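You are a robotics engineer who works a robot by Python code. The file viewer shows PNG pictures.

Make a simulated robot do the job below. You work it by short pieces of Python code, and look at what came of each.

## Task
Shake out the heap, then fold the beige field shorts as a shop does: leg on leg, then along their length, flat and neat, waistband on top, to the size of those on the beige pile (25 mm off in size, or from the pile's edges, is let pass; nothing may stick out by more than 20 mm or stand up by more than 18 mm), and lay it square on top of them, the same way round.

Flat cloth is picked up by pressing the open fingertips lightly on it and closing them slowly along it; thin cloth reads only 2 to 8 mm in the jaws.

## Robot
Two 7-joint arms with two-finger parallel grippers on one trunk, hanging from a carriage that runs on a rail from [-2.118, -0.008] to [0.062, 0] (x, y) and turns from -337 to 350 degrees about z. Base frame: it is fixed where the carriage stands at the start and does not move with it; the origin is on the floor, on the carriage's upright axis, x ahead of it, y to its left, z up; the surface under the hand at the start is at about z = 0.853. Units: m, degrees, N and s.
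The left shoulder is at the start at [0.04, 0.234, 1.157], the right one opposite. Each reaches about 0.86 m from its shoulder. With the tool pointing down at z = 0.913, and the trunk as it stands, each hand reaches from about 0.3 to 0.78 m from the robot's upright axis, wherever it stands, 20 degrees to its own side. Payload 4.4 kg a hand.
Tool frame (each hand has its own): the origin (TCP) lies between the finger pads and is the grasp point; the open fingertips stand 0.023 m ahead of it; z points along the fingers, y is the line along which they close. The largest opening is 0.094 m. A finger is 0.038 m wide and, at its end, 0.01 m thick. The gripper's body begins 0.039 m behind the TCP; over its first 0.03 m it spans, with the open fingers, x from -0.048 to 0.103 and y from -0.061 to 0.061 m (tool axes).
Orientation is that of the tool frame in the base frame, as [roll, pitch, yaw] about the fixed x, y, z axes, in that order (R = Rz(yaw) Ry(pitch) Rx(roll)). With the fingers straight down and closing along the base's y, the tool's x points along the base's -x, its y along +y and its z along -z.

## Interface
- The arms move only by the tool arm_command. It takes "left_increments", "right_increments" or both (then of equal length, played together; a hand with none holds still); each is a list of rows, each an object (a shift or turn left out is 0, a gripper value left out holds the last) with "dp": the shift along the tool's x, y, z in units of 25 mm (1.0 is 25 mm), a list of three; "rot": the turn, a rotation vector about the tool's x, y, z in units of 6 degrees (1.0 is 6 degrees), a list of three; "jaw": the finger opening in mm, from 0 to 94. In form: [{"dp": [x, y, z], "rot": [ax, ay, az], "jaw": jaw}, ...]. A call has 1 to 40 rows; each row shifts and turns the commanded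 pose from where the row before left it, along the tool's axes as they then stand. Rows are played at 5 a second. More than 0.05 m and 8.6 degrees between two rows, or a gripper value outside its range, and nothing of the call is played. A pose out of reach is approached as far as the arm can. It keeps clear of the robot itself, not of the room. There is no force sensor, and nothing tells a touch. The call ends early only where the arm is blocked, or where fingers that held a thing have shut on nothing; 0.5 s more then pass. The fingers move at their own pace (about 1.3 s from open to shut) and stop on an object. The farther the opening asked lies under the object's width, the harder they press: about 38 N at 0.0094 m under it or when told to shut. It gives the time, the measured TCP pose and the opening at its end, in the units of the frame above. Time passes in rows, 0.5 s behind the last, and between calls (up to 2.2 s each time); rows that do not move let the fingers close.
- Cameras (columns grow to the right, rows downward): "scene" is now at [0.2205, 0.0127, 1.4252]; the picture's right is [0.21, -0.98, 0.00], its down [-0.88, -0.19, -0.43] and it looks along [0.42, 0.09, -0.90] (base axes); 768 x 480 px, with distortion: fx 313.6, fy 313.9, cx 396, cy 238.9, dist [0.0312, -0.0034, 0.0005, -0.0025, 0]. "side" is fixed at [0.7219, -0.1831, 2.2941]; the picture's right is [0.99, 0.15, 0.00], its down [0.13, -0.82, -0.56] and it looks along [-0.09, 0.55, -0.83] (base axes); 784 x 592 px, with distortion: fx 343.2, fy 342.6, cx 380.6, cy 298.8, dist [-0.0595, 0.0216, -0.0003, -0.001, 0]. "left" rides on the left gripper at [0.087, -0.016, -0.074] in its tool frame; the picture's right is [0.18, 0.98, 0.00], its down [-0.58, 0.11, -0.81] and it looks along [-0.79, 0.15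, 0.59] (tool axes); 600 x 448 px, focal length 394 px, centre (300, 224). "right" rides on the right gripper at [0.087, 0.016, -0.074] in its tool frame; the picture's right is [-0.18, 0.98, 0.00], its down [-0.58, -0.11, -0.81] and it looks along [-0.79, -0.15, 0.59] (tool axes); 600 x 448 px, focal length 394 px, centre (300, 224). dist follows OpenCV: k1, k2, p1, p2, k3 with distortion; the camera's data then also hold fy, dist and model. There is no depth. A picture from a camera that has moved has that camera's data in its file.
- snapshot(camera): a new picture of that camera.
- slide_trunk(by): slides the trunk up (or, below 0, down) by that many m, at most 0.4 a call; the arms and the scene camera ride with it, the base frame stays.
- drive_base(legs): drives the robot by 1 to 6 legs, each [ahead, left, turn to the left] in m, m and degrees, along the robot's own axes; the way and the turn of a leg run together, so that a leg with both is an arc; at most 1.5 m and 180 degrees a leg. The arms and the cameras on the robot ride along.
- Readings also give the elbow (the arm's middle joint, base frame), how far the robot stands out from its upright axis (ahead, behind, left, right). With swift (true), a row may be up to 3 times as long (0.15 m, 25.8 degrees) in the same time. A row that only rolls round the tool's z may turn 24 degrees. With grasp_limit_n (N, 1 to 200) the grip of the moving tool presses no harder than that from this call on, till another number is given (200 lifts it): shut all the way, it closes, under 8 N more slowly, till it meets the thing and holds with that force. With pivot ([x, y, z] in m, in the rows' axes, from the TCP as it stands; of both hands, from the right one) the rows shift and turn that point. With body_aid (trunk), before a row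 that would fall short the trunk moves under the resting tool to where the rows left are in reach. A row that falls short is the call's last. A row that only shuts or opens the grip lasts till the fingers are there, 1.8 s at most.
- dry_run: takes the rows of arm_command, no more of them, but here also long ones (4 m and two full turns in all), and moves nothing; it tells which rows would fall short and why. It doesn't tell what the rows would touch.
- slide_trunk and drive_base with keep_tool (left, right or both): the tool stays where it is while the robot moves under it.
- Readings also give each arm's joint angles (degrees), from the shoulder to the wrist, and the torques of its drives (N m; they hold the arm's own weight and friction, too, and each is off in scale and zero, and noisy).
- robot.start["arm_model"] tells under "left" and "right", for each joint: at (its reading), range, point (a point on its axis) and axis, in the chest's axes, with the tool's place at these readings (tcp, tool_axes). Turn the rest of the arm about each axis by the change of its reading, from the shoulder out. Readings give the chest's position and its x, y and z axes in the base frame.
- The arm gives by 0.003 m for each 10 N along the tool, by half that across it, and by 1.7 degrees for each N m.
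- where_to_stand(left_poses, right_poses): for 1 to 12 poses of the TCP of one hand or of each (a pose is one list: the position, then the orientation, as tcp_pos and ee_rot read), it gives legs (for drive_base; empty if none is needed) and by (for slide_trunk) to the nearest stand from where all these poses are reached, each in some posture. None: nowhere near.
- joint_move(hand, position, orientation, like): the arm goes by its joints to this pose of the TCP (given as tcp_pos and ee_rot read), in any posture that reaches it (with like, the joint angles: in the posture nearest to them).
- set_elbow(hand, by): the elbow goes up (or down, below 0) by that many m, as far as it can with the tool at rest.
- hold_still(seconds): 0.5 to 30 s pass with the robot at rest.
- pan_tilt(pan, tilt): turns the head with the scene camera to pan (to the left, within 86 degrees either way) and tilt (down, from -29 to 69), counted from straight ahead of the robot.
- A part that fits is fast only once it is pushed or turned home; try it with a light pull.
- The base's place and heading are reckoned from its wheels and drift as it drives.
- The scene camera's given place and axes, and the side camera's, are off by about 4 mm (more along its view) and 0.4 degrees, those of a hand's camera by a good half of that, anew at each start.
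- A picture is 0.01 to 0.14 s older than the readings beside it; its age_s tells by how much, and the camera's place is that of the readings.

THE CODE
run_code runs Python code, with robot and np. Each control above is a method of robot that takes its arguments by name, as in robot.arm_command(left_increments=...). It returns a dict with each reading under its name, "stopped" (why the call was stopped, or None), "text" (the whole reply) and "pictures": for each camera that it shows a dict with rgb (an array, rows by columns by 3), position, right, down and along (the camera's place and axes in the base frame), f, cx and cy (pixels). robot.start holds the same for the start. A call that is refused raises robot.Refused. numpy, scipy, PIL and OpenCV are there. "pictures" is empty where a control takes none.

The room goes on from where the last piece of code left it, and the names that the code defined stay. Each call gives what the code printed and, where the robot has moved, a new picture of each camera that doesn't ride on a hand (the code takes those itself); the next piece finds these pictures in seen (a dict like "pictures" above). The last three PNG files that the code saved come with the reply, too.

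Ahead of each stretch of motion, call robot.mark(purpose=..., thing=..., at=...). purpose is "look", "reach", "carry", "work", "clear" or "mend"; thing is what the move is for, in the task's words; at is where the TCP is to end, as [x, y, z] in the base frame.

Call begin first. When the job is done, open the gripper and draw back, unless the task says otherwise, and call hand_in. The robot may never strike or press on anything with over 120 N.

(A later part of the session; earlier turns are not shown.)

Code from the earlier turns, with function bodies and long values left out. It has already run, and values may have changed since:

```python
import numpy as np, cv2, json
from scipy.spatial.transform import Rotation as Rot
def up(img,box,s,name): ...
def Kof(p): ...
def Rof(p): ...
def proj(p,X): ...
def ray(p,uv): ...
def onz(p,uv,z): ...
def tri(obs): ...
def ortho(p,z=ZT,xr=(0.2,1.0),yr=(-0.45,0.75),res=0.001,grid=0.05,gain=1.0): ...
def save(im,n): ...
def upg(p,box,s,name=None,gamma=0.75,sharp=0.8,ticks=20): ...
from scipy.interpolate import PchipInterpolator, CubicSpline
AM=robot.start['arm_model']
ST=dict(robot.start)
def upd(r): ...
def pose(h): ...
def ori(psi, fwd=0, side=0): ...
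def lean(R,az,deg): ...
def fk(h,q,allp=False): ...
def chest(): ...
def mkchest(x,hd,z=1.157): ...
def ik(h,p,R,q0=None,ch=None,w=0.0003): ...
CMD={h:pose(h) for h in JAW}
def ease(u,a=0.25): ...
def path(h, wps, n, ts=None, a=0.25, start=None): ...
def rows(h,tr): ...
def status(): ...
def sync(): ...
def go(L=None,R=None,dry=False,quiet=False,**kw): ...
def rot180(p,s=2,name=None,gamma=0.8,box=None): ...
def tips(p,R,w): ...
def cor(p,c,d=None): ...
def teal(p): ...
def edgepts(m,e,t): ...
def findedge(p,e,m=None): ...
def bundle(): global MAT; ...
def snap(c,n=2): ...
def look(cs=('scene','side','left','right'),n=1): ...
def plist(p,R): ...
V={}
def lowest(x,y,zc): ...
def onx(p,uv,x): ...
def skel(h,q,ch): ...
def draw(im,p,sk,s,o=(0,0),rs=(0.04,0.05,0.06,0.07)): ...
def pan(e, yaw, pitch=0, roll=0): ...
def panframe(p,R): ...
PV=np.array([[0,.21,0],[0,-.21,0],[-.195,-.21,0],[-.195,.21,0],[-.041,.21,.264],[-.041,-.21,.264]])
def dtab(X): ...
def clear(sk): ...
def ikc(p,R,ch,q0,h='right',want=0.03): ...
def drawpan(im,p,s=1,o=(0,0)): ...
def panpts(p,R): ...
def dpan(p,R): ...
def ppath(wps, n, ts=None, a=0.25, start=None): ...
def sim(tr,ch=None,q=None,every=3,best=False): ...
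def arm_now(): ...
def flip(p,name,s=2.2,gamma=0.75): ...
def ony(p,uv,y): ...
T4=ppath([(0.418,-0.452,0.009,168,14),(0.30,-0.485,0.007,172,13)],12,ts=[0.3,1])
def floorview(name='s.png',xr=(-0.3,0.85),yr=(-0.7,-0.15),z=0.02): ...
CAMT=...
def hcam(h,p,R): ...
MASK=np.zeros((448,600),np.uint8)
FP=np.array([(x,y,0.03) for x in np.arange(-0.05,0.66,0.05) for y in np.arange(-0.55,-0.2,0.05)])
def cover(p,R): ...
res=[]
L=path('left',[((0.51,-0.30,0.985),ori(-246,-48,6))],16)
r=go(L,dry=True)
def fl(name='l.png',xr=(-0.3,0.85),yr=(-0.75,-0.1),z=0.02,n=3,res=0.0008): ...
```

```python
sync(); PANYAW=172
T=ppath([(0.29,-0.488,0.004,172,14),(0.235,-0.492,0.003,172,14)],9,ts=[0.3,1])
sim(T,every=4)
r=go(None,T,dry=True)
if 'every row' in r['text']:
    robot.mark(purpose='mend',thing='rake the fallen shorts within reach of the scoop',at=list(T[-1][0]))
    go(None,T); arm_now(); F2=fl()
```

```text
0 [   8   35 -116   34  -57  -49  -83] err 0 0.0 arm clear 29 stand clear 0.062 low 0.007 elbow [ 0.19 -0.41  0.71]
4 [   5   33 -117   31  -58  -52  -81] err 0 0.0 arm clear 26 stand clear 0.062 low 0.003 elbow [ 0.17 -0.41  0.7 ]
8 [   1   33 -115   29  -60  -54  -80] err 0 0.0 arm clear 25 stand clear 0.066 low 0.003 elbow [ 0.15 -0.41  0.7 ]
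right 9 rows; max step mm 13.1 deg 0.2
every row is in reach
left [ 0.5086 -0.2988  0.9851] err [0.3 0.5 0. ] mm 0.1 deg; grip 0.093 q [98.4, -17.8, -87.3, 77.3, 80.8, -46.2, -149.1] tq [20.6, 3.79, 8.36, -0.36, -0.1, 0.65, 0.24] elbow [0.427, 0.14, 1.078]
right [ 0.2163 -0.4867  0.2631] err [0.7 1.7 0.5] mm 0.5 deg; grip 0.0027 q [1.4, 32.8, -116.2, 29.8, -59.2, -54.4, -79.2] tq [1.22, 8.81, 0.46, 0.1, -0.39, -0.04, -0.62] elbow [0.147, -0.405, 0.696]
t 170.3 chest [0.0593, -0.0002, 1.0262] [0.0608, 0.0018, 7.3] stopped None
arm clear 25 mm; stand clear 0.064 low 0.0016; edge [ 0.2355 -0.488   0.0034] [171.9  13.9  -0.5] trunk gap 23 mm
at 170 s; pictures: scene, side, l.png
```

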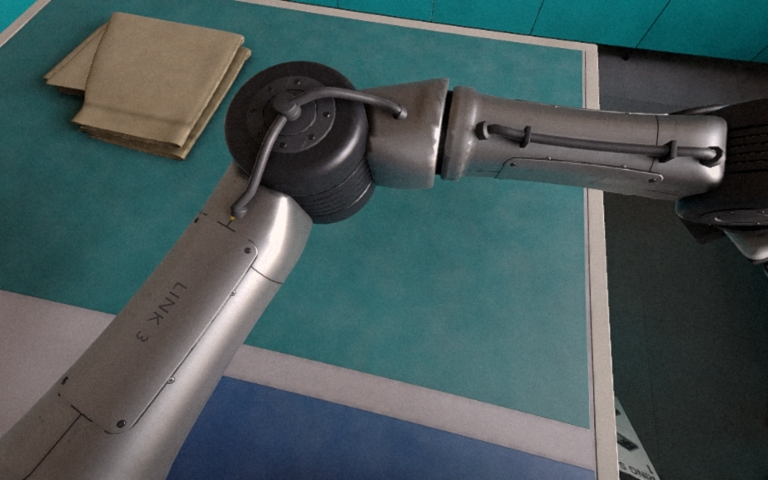

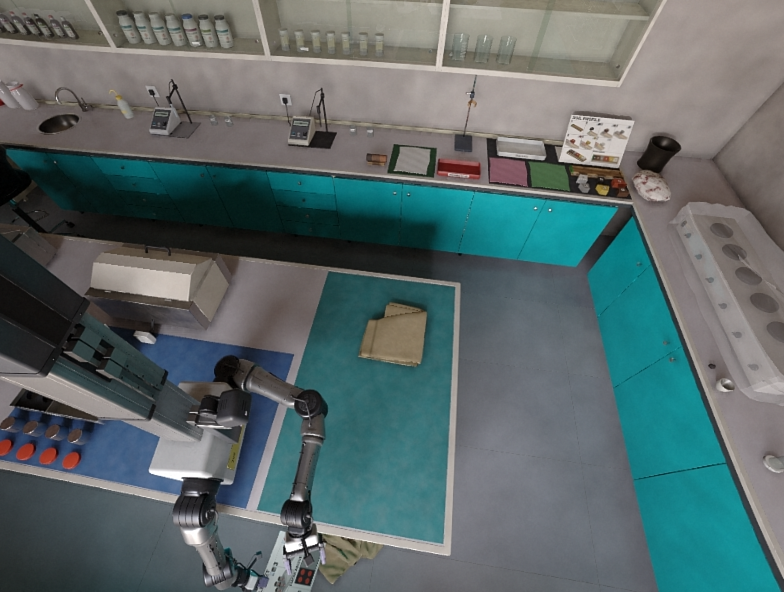

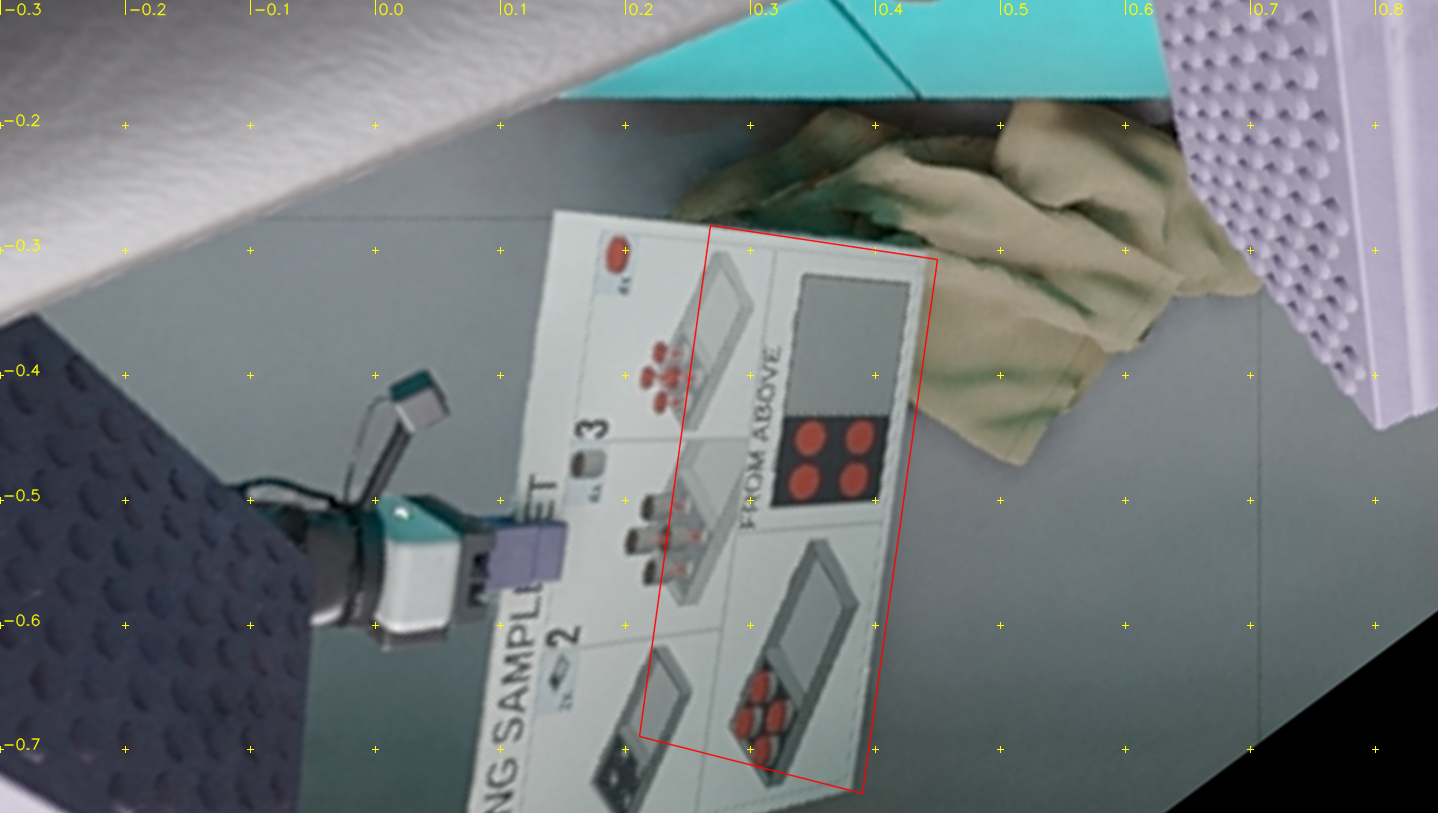

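```python
def line_plane(p,uvs):
    v=ray(p,uvs); n=np.cross(v[0],v[1]); n/=np.linalg.norm(n); return n,n@p['position']
n1,d1=line_plane(V['h2'],[(170,143),(450,101)]); n2,d2=line_plane(F2,proj(F2,[[0.2,-0.178,0.02],[0.6,-0.178,0.02]]))
print('door bottom y,z',np.linalg.solve([n1[1:],n2[1:]],[d1-n1[0]*0.45,d2-n2[0]*0.45]))
YF=-0.192; ZB=0.115
def dpan(p,R):
    X=panpts(p,R); dy=np.maximum(-0.233-X[:,1],0); dz=np.maximum(X[:,2]-0.854,0)
    top=np.hypot(dy,np.maximum(dz,np.maximum(0.80-X[:,2],0)))
    knob=np.hypot(np.maximum(-0.228-X[:,1],0),np.maximum(np.maximum(X[:,2]-0.78,np.where(X[:,0]>0.15,0.6,0.17)-X[:,2]),0))
    cab=np.hypot(np.maximum(YF-X[:,1],0),np.maximum(np.maximum(X[:,2]-0.82,ZB-X[:,2]),0))
    return min(top.min(),knob.min(),cab.min()),X[:,2].min()
def dtab(X):
    X=np.atleast_2d(X); dy=np.maximum(-0.233-X[:,1],0); dz=np.maximum(X[:,2]-0.854,0)
    top=np.hypot(dy,np.maximum(dz,np.maximum(0.80-X[:,2],0)))
    cab=np.hypot(np.maximum(-0.228-X[:,1],0),np.maximum(X[:,2]-0.78,0))
    return np.minimum(top,cab)
def heel2edge(hp,yaw,pitch,roll=0): return np.array(hp)+Rot.from_euler('ZYX',[yaw,pitch,roll],degrees=True).apply([0.195,0,0])
from scipy.optimize import minimize
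def farthest(hd,zc,yaw,pt,q0,z=0.006,ymax=-0.205,elb=24):
    ch=mkchest(0.059,hd,zc)
    def st(q):
        T,Rt,pts=fk('right',q,True); sk=np.vstack([pts,T])@ch[1].T+ch[0]; R=Rot.from_matrix(ch[1]@Rt); e,Q=panframe(sk[-1],R); return sk,e,Q
    def obj(x): sk,e,Q=st(x*50); return -(e+Q.apply(pt))[0]
    def eq(x):
        sk,e,Q=st(x*50); a=Q.apply([0,1,0]); return np.r_[(e+Q.apply(pt))[2]-z,a[2],a@[np.cos(np.radians(yaw)),np.sin(np.radians(yaw)),0]]
    def ine(x):
        sk,e,Q=st(x*50); W=Q.apply(PV)+e; return np.r_[clear(sk)-0.018,ymax-W[:,1],W[:,2]-z+0.001]
    b=np.array(AM['right']['range'])+[3,-3.]; b[3,0]=elb
    s=minimize(obj,np.array(q0)/50,method='SLSQP',bounds=b/50,constraints=[dict(type='eq',fun=eq),dict(type='ineq',fun=ine)],options=dict(maxiter=200))
    sk,e,Q=st(s.x*50); return s.success,np.round(s.x*50),np.round(e+Q.apply(pt),3),np.round(Q.as_euler('ZYX',degrees=True),1),round(clear(sk),3)
for hd in(7.3,15,22):
    for zc in(1.026,1.018):
        for yaw in(-12,0,10): print(hd,zc,yaw,farthest(hd,zc,yaw,[-0.195,0,0],[25,35,-115,30,-60,-15,90]))
```

```text
door bottom y,z [-0.1894529  0.1307418]
7.3 1.026 -12 (True, array([ 26.,  31., -94.,  28.,   7.,  -6.,  14.]), array([ 0.617, -0.437,  0.006]), array([-12. , -55.2,  -0. ]), np.float64(0.018))
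7.3 1.026 0 (True, array([  25.,   31.,  -93.,   25., -150.,   -2.,  159.]), array([ 0.616, -0.415,  0.006]), array([  0. , -55.2,  -0. ]), np.float64(0.018))
7.3 1.026 10 (True, array([  29.,   32., -124.,   24., -122.,  -14.,  149.]), array([ 0.579, -0.432,  0.006]), array([ 10., -53.,  -0.]), np.float64(0.025))
7.3 1.018 -12 (True, array([ 27.,  32., -96.,  30.,   8.,  -7.,  14.]), array([ 0.628, -0.438,  0.006]), array([-12. , -55.5,  -0. ]), np.float64(0.018))
7.3 1.018 0 (True, array([  26.,   32.,  -94.,   27., -145.,   -1.,  155.]), array([ 0.628, -0.415,  0.006]), array([  0. , -55.6,  -0. ]), np.float64(0.018))
7.3 1.018 10 (True, array([  30.,   32., -125.,   24., -121.,  -15.,  149.]), array([ 0.596, -0.432,  0.006]), array([ 10., -54.,  -0.]), np.float64(0.022))
15 1.026 -12 (True, array([ 20.,  37., -87.,  33.,   8.,  -7.,  14.]), array([ 0.626, -0.436,  0.006]), array([-12. , -53.7,   0. ]), np.float64(0.018))
15 1.026 0 (True, array([  19.,   37.,  -85.,   30., -139.,   -1.,  148.]), array([ 0.626, -0.415,  0.006]), array([ -0. , -53.7,   0. ]), np.float64(0.018))
15 1.026 10 (True, array([  24.,   36., -116.,   24., -124.,  -15.,  151.]), array([ 0.599, -0.432,  0.006]), array([ 10. , -52.5,  -0. ]), np.float64(0.018))
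15 1.018 -12 (True, array([ 22.,  38., -89.,  36.,  10.,  -8.,  14.]), array([ 0.636, -0.436,  0.006]), array([-12. , -53.9,   0. ]), np.float64(0.018))
15 1.018 0 (True, array([  21.,   38.,  -85.,   33., -106.,    1.,  117.]), array([ 0.636, -0.415,  0.006]), array([  0. , -53.5,  -0. ]), np.float64(0.018))
15 1.018 10 (True, array([  20.,   38.,  -92.,   25., -161.,  -12.,  167.]), array([ 0.614, -0.432,  0.006]), array([ 10. , -53.2,  -0. ]), np.float64(0.018))
22 1.026 -12 (True, array([ 13.,  43., -79.,  39.,   9.,  -8.,  15.]), array([ 0.621, -0.434,  0.006]), array([-12. , -51.7,   0. ]), np.float64(0.018))
22 1.026 0 (True, array([  12.,   42.,  -76.,   36., -159.,    1.,  169.]), array([ 0.622, -0.415,  0.006]), array([ -0. , -51.6,  -0. ]), np.float64(0.018))
22 1.026 10 (True, array([  11.,   42.,  -81.,   29., -161.,  -11.,  166.]), array([ 0.601, -0.433,  0.006]), array([ 10. , -51.1,  -0. ]), np.float64(0.018))
22 1.018 -12 (True, array([ 15.,  44., -81.,  41.,  11.,  -9.,  15.]), array([ 0.628, -0.434,  0.006]), array([-12. , -51.7,   0. ]), np.float64(0.018))
22 1.018 0 (True, array([ 13.,  44., -80.,  39., -21.,  -2.,  34.]), array([ 0.63 , -0.415,  0.006]), array([ -0. , -52.1,   0. ]), np.float64(0.018))
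22 1.018 10 (True, array([  12.,   44.,  -81.,   31., -161.,  -10.,  166.]), array([ 0.612, -0.433,  0.006]), array([ 10. , -51.5,  -0. ]), np.float64(0.018))
at 170 s; pictures: none, as the robot has not moved
```

```python
sync()
p0,Rq=CMD['right']
pF,RF=pan(heel2edge([0.595,-0.437,0.075],-10,-60),-10,-60)
Rup=pan([0,0,0],176,2)[1]
Rmid=lean(Rup*Rot.from_euler('z',90,degrees=True),-90,8)
T=path('right',[(p0+[0.02,0,0.06],pan([0,0,0],173,10)[1]),((0.29,-0.51,0.42),Rup*Rot.from_euler('z',25,degrees=True)),((0.34,-0.51,0.44),Rmid),((0.41,-0.44,0.39),RF*Rot.from_euler('z',-15,degrees=True)),(pF,RF)],38,a=0.15)
sim(T); print(min(dpan(p,R)[0] for p,R,_ in T))
r=go(None,T,dry=True)
```

```text
0 [   2   34 -116   33  -59  -55  -81] err 0 0.0 arm clear 28 stand clear 0.087 low 0.005 elbow [ 0.15 -0.41  0.7 ]
3 [   9   47 -116   58  -56  -56  -95] err 0 0.0 arm clear 51 stand clear 0.087 low 0.050 elbow [ 0.19 -0.48  0.75]
6 [  20   64 -117   82  -52  -48  -94] err 0 0.0 arm clear 83 stand clear 0.070 low 0.107 elbow [ 0.22 -0.54  0.84]
9 [  24   71 -114   88  -50  -41  -82] err 0 0.0 arm clear 92 stand clear 0.061 low 0.115 elbow [ 0.22 -0.56  0.88]
12 [  23   72 -110   90  -45  -40  -70] err 0 0.0 arm clear 93 stand clear 0.078 low 0.100 elbow [ 0.22 -0.56  0.89]
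15 [  22   72 -106   91  -40  -40  -58] err 0 0.0 arm clear 94 stand clear 0.122 low 0.087 elbow [ 0.22 -0.57  0.89]
18 [  21   72 -102   91  -34  -39  -46] err 0 0.0 arm clear 94 stand clear 0.180 low 0.078 elbow [ 0.22 -0.57  0.89]
21 [ 19  72 -98  91 -30 -37 -33] err 0 0.0 arm clear 93 stand clear 0.117 low 0.073 elbow [ 0.22 -0.56  0.89]
24 [ 17  70 -93  90 -26 -35 -20] err 0 0.0 arm clear 91 stand clear 0.068 low 0.076 elbow [ 0.22 -0.56  0.88]
27 [ 14  67 -87  88 -22 -33  -8] err 0 0.0 arm clear 87 stand clear 0.039 low 0.084 elbow [ 0.22 -0.55  0.86]
30 [ 12  63 -82  85 -17 -31   3] err 0 0.0 arm clear 80 stand clear 0.032 low 0.096 elbow [ 0.22 -0.54  0.84]
33 [ 12  56 -77  77 -13 -28  13] err 0 0.0 arm clear 68 stand clear 0.027 low 0.097 elbow [ 0.22 -0.51  0.8 ]
36 [ 14  49 -76  65 -12 -24  18] err 0 0.0 arm clear 54 stand clear 0.013 low 0.076 elbow [ 0.24 -0.48  0.77]
37 [ 14  48 -76  65 -12 -24  18] err 0 0.0 arm clear 53 stand clear 0.012 low 0.075 elbow [ 0.24 -0.47  0.76]
0.011859975988154914
right 38 rows; max step mm 33.8 deg 6.0
every row is in reach
at 170 s; pictures: scene, side
```

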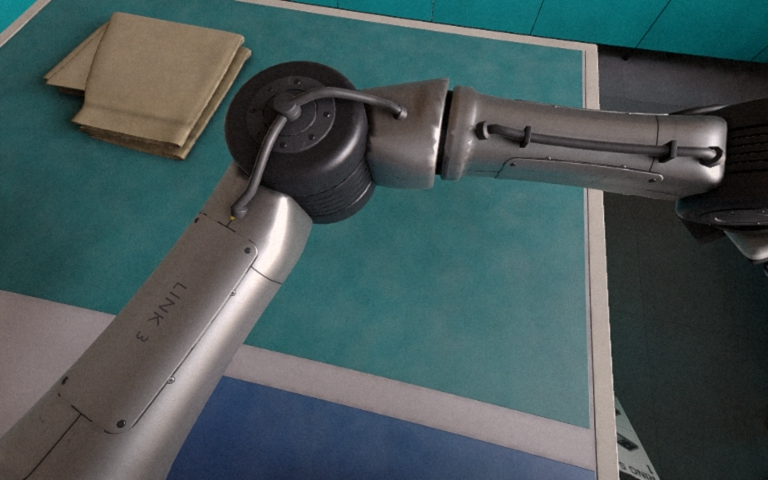

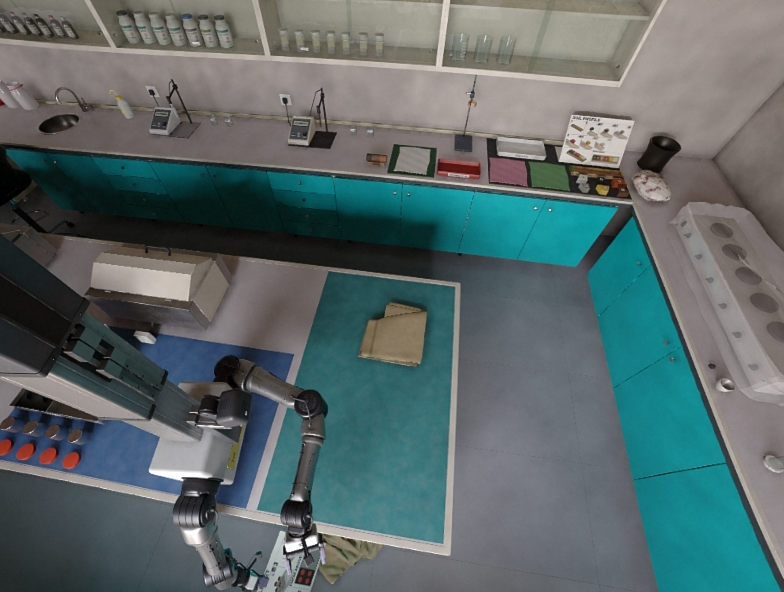

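```python
pF,RF=pan(heel2edge([0.595,-0.442,0.075],-10,-60),-10,-60)
T=path('right',[(p0+[0.02,0,0.06],pan([0,0,0],173,10)[1]),((0.29,-0.51,0.425),Rup*Rot.from_euler('z',25,degrees=True)),((0.34,-0.515,0.445),Rmid),((0.41,-0.45,0.39),RF*Rot.from_euler('z',-15,degrees=True)),(pF,RF)],34,a=0.15)
robot.mark(purpose='mend',thing='rake the fallen shorts within reach of the scoop',at=list(pF))
go(None,T); PANYAW=-10; arm_now(); F3=fl(); flip(snap('right',2),'r.png');
```

```text
left [ 0.508  -0.2984  0.985 ] err [-0.6  0.4 -0.1] mm 0.0 deg; grip 0.093 q [98.4, -17.8, -87.3, 77.3, 80.9, -46.3, -149.1] tq [19.2, 4.12, 8.38, -0.3, -0.18, 0.65, 0.16] elbow [0.427, 0.14, 1.078]
right [ 0.4505 -0.4143  0.3294] err [ 0.1  3.1 -5. ] mm 1.3 deg; grip 0.0027 q [16.3, 47.6, -79.7, 62.8, -11.8, -23.6, 18.9] tq [8.93, 10.09, 4.71, 2.48, -0.49, -0.02, -0.19] elbow [0.245, -0.47, 0.764]
t 177.8 chest [0.0588, 0.0002, 1.0262] [0.0608, 0.0018, 7.3] stopped None
arm clear 52 mm; stand clear 0.013 low 0.0652; edge [ 0.6905 -0.4537  0.2363] [ -7.7 -59.4  -1.8] trunk gap 23 mm
at 178 s; pictures: scene, side, l.png, r.png
```

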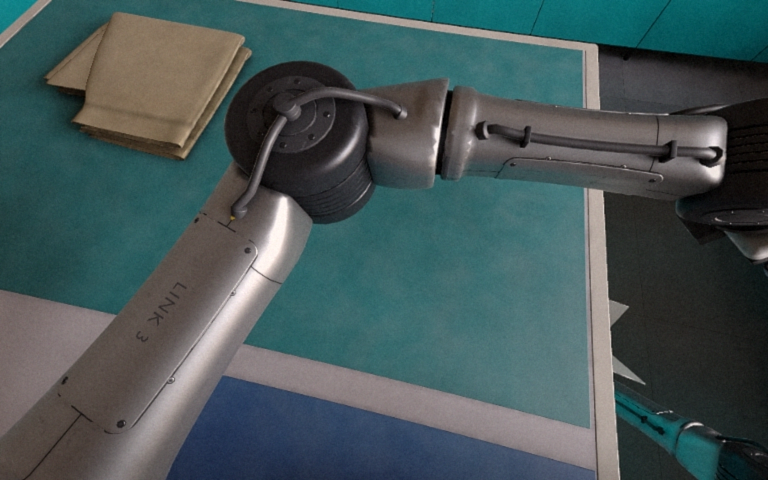

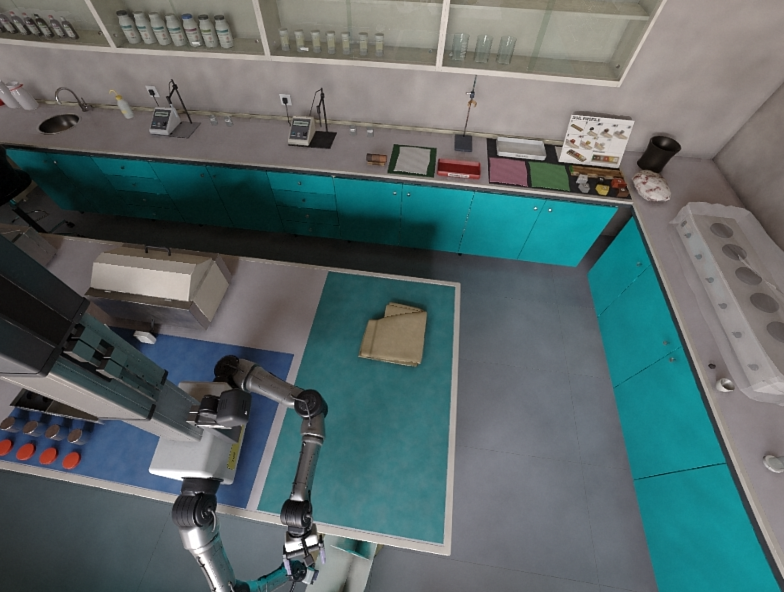

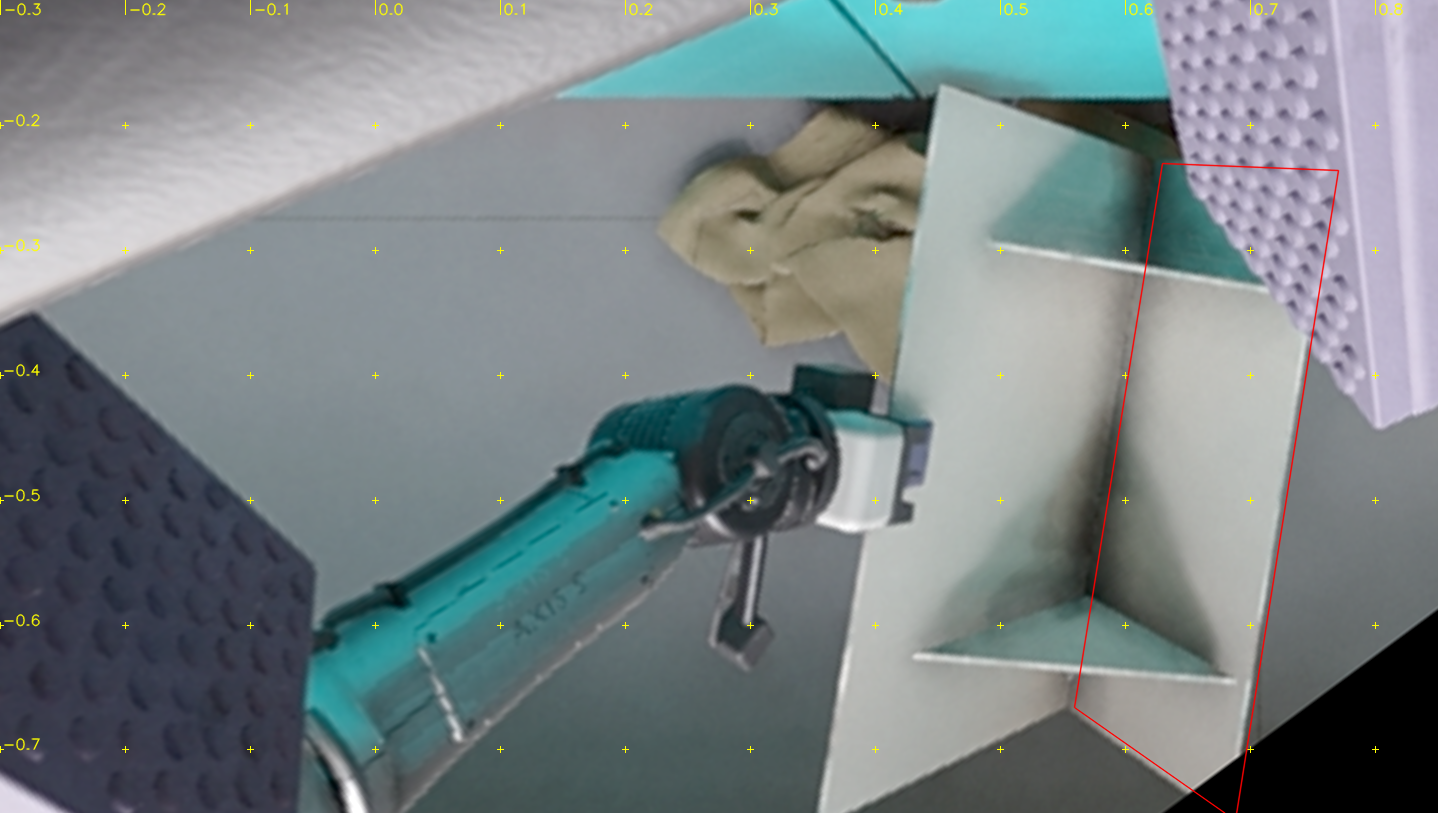

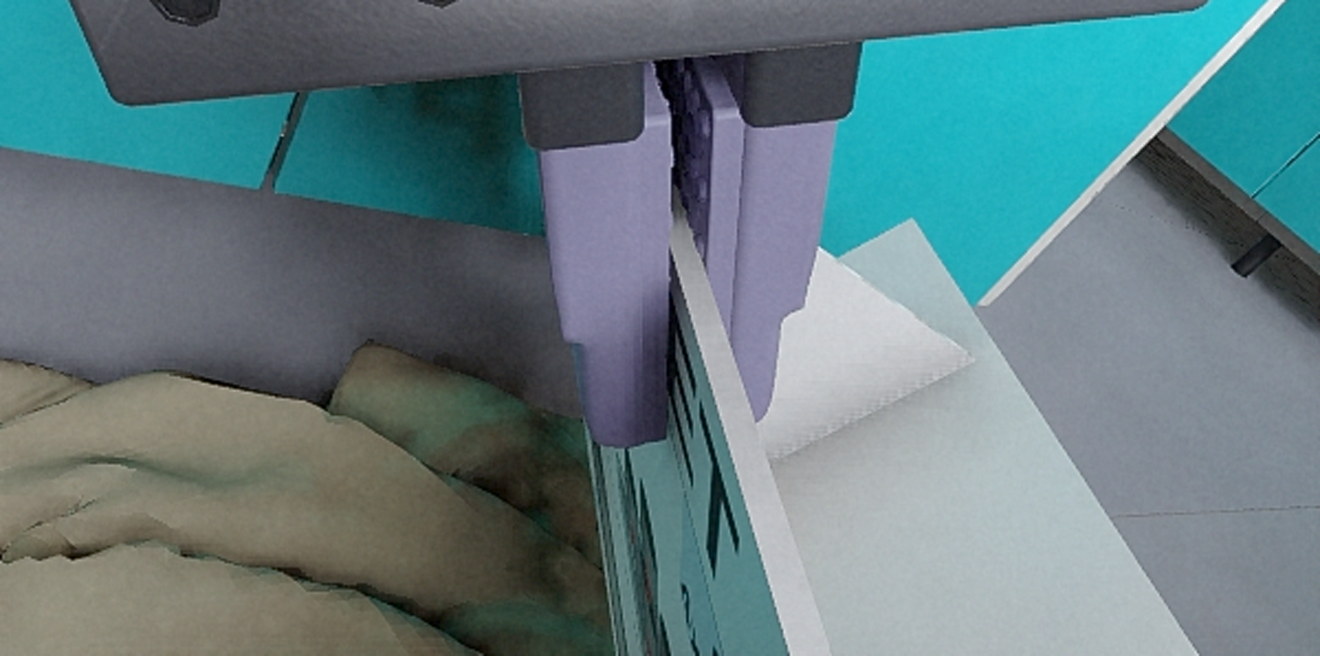

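```python
sync()
def hpath(wps,n,ts=None,a=0.25):
    # like ppath, for the heel's middle
    e,Q=panframe(*CMD['right']); st=np.r_[e+Q.apply([-0.195,0,0]),Q.as_euler('ZYX',degrees=True)]
    W=np.array([st]+[list(w)+[0]*(6-len(w)) for w in wps],float)
    if ts is None: ts=np.cumsum(np.maximum(np.maximum(np.linalg.norm(np.diff(W[:,:3],axis=0),axis=1)/0.05,np.linalg.norm(np.diff(W[:,3:],axis=0),axis=1)/8.6),1e-3))
    ts=np.r_[0,ts]/ts[-1]; u=np.arange(1,n+1)/n
    if a: u=np.clip(ease(u,a),0,1)
    return [(*pan(heel2edge(w[:3],*w[3:]),*w[3:]),0.) for w in PchipInterpolator(ts,W)(u)]
T=hpath([(0.612,-0.44,0.03,-10,-57),(0.606,-0.44,0.007,-10,-56),(0.56,-0.437,0.005,-8,-54),(0.45,-0.435,0.005,-4,-50)],20,ts=[0.2,0.38,0.6,1])
sim(T,every=2)
r=go(None,T,dry=True)
```

```text
0 [ 16  47 -80  62 -11 -23  18] err 0 0.0 arm clear 51 stand clear 0.013 low 0.064 elbow [ 0.25 -0.47  0.76]
2 [ 17  45 -79  57  -8 -20  15] err 0 0.0 arm clear 47 stand clear 0.015 low 0.054 elbow [ 0.25 -0.45  0.75]
4 [ 20  40 -80  47  -3 -14  10] err 0 0.0 arm clear 39 stand clear 0.017 low 0.035 elbow [ 0.26 -0.43  0.74]
6 [ 20  35 -81  36  -1  -8   9] err 0 0.0 arm clear 29 stand clear 0.018 low 0.014 elbow [ 0.27 -0.4   0.72]
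8 [ 20  34 -81  33   1  -7   7] err 0 0.0 arm clear 26 stand clear 0.018 low 0.006 elbow [ 0.27 -0.39  0.72]
10 [ 18  37 -81  41  -3 -10  11] err 0 0.0 arm clear 34 stand clear 0.019 low 0.005 elbow [ 0.26 -0.41  0.73]
12 [ 16  41 -82  47  -7 -12  15] err 0 0.0 arm clear 39 stand clear 0.021 low 0.005 elbow [ 0.24 -0.43  0.73]
14 [ 14  44 -83  52 -11 -13  18] err 0 0.0 arm clear 44 stand clear 0.023 low 0.005 elbow [ 0.23 -0.45  0.74]
16 [ 12  46 -84  56 -15 -15  22] err 0 0.0 arm clear 47 stand clear 0.025 low 0.005 elbow [ 0.22 -0.46  0.75]
18 [ 11  47 -84  58 -17 -15  24] err 0 0.0 arm clear 49 stand clear 0.026 low 0.005 elbow [ 0.22 -0.47  0.75]
19 [ 11  47 -84  58 -17 -16  24] err 0 0.0 arm clear 49 stand clear 0.026 low 0.005 elbow [ 0.22 -0.47  0.75]
right 20 rows; max step mm 15.3 deg 1.0
every row is in reach
at 178 s; pictures: scene, side
```

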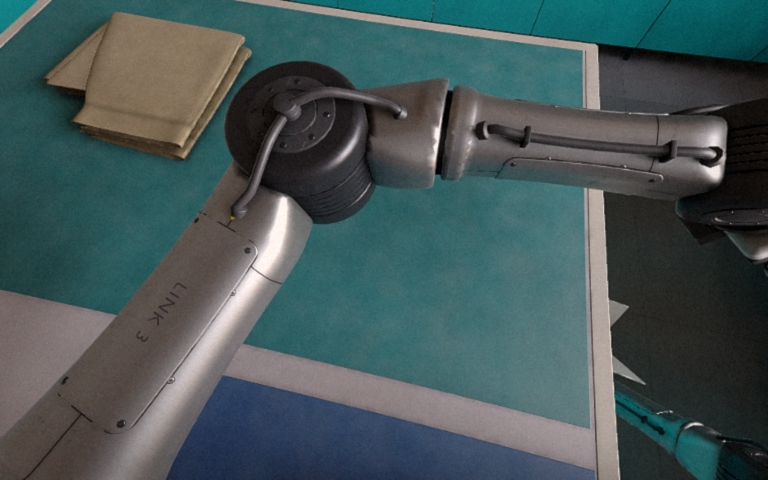

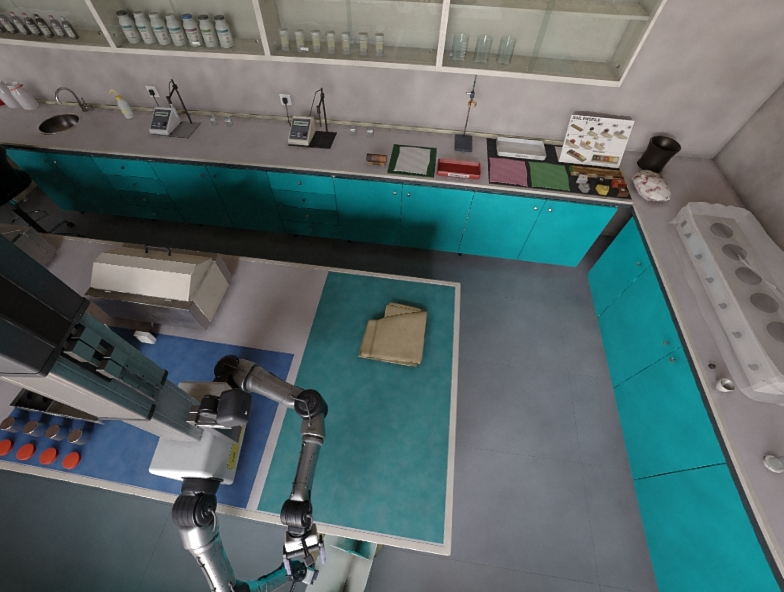

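```python
T=hpath([(0.618,-0.438,0.032,-10,-57),(0.612,-0.438,0.008,-10,-56),(0.565,-0.435,0.006,-8,-54),(0.45,-0.433,0.006,-4,-50)],20,ts=[0.2,0.38,0.6,1])
r=go(None,T,dry=True)
if 'every row' in r['text']:
    robot.mark(purpose='mend',thing='rake the fallen shorts within reach of the scoop',at=list(T[-1][0]))
    go(None,T); arm_now(); F4=fl(); flip(snap('right',2),'r.png');
```

```text
right 20 rows; max step mm 16.2 deg 1.0
every row is in reach
left [ 0.5087 -0.2989  0.985 ] err [ 0.7 -0.5  0. ] mm 0.0 deg; grip 0.093 q [98.4, -17.8, -87.3, 77.3, 80.8, -46.2, -149.1] tq [20.56, 3.19, 8.87, -0.26, -0.06, 0.63, 0.13] elbow [0.427, 0.14, 1.078]
right [ 0.3519 -0.4272  0.2881] err [ 1.1 -0.2  1.2] mm 1.5 deg; grip 0.0028 q [6.3, 46.5, -75.8, 59.2, -15.1, -15.7, 16.8] tq [5.01, 9.59, 2.54, 2.81, -0.41, 0.15, -0.57] elbow [0.2, -0.471, 0.749]
t 182.3 chest [0.0594, -0.0002, 1.0263] [0.0608, 0.0018, 7.3] stopped None
arm clear 49 mm; stand clear 0.025 low 0.0081; edge [ 0.5784 -0.445   0.1609] [ -5.3 -51.1   0.5] trunk gap 23 mm
at 183 s; pictures: scene, side, l.png, r.png
```

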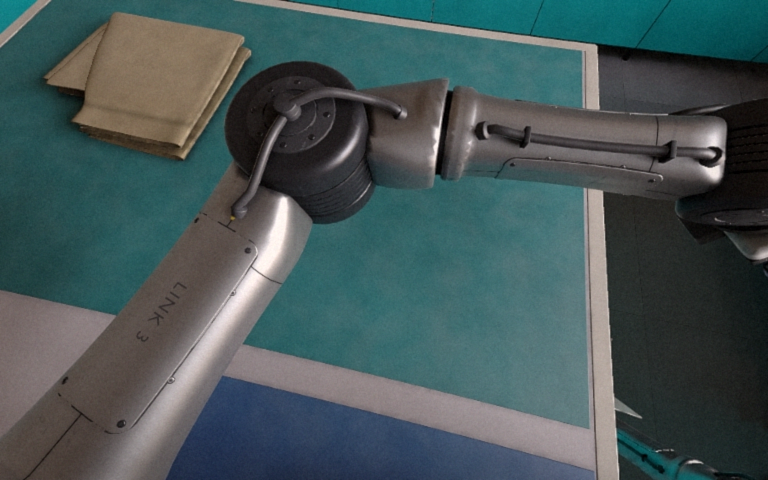

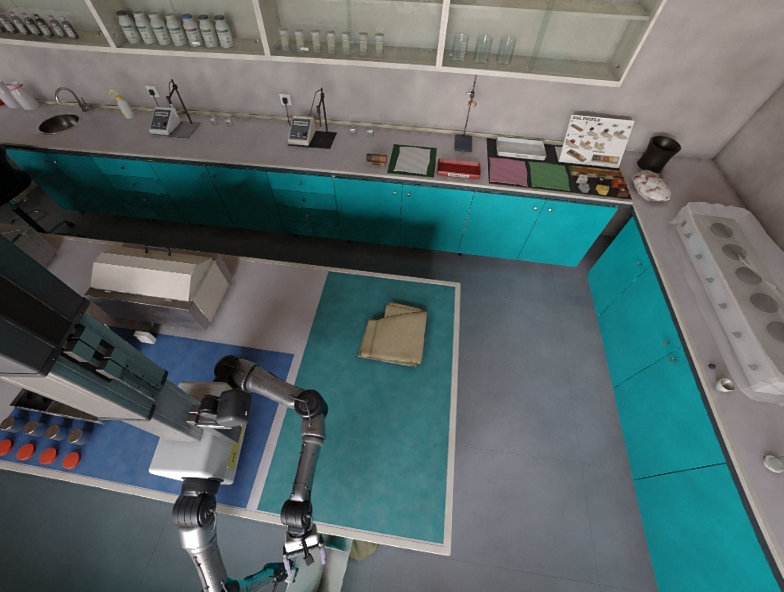

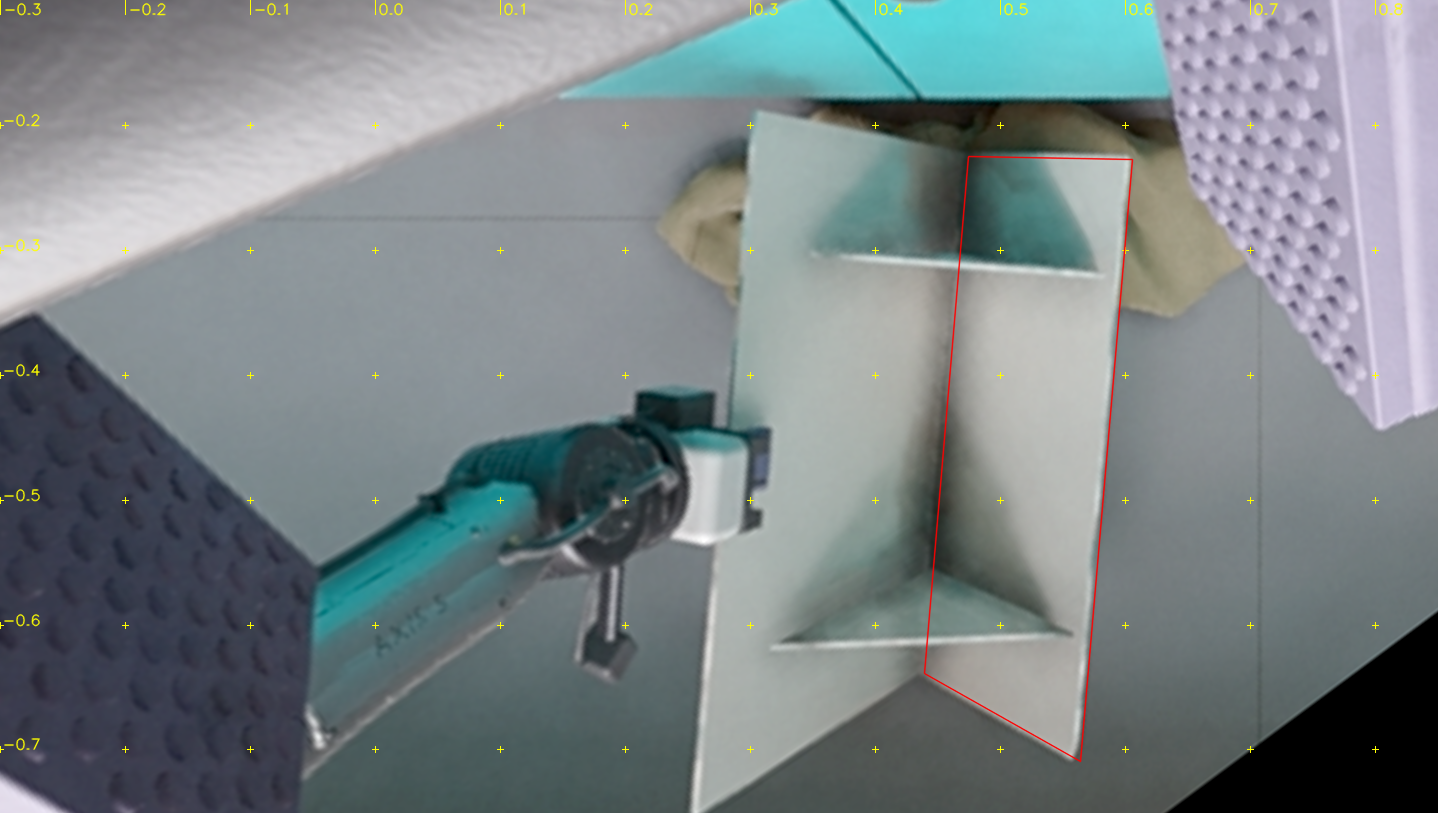

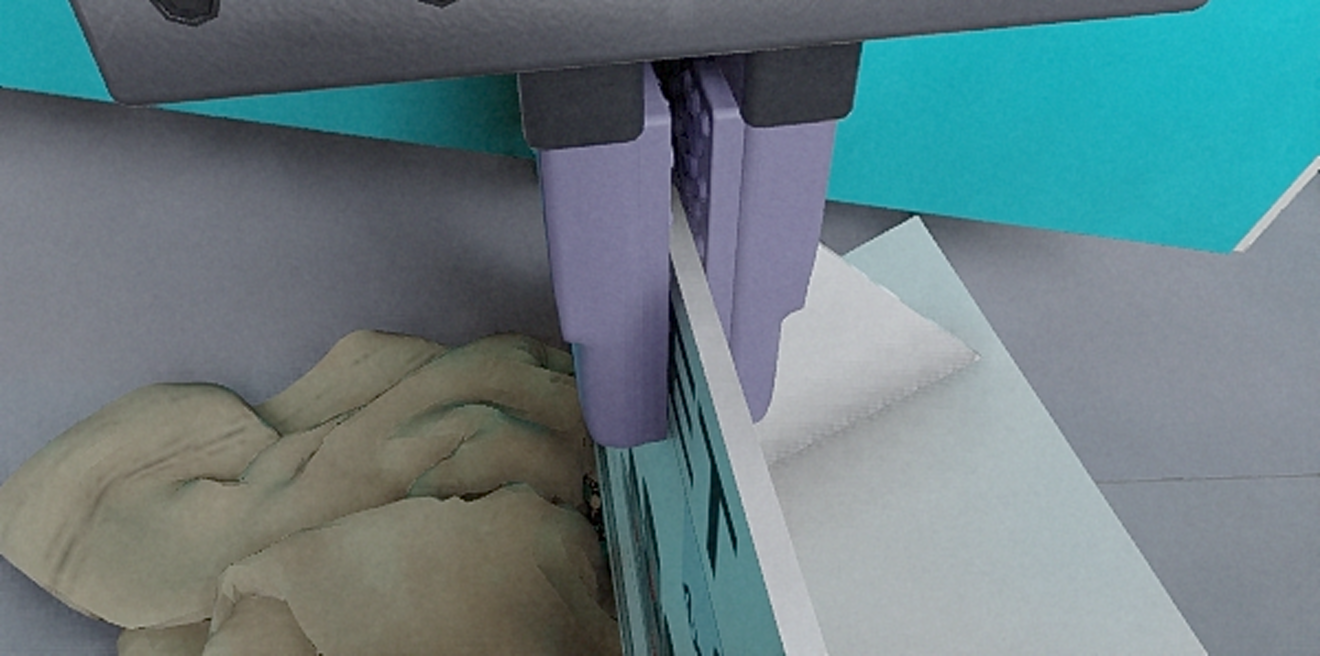

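```python
T=hpath([(0.36,-0.435,0.005,6,-48),(0.25,-0.46,0.005,16,-46)],16)
sim(T,every=4)
r=go(None,T,dry=True)
if 'every row' in r['text']:
    robot.mark(purpose='mend',thing='rake the fallen shorts within reach of the scoop',at=list(T[-1][0]))
    go(None,T); arm_now(); F5=fl(); flip(snap('right',2),'r.png');
```

```text
0 [  7  47 -77  59 -12 -15  14] err 0 0.0 arm clear 49 stand clear 0.025 low 0.006 elbow [ 0.2  -0.47  0.75]
4 [  3  49 -78  61 -25 -14  22] err 0 0.0 arm clear 53 stand clear 0.028 low 0.005 elbow [ 0.18 -0.48  0.76]
8 [ -2  51 -78  63 -46 -14  37] err 0 0.0 arm clear 57 stand clear 0.018 low 0.005 elbow [ 0.16 -0.5   0.77]
12 [ -7  52 -80  61 -70 -15  56] err 0 0.0 arm clear 60 stand clear 0.025 low 0.005 elbow [ 0.14 -0.51  0.77]
15 [ -8  52 -81  60 -77 -16  62] err 0 0.0 arm clear 61 stand clear 0.029 low 0.005 elbow [ 0.14 -0.51  0.77]
right 16 rows; max step mm 15.9 deg 1.9
every row is in reach
left [ 0.5081 -0.2983  0.9847] err [ 0.1  0.1 -0.3] mm 0.0 deg; grip 0.093 q [98.4, -17.8, -87.3, 77.3, 80.8, -46.2, -149.1] tq [20.66, 3.63, 8.4, -0.32, -0.15, 0.57, 0.13] elbow [0.427, 0.14, 1.078]
right [ 0.1735 -0.4816  0.2913] err [-0.3  1.2 -0.9] mm 0.5 deg; grip 0.0027 q [-25.9, 45.7, -41.5, 60.5, -52.9, -1.0, 13.3] tq [-0.33, 10.49, 3.13, 1.73, -0.08, 0.06, -0.18] elbow [0.064, -0.491, 0.767]
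t 186.5 chest [0.0588, 0.0003, 1.0263] [0.0608, 0.0018, 7.3] stopped None
arm clear 56 mm; stand clear 0.029 low 0.0028; edge [ 0.38   -0.4234  0.1437] [ 16.  -45.8  -0.4] trunk gap 23 mm
at 186 s; pictures: scene, side, l.png, r.png
```

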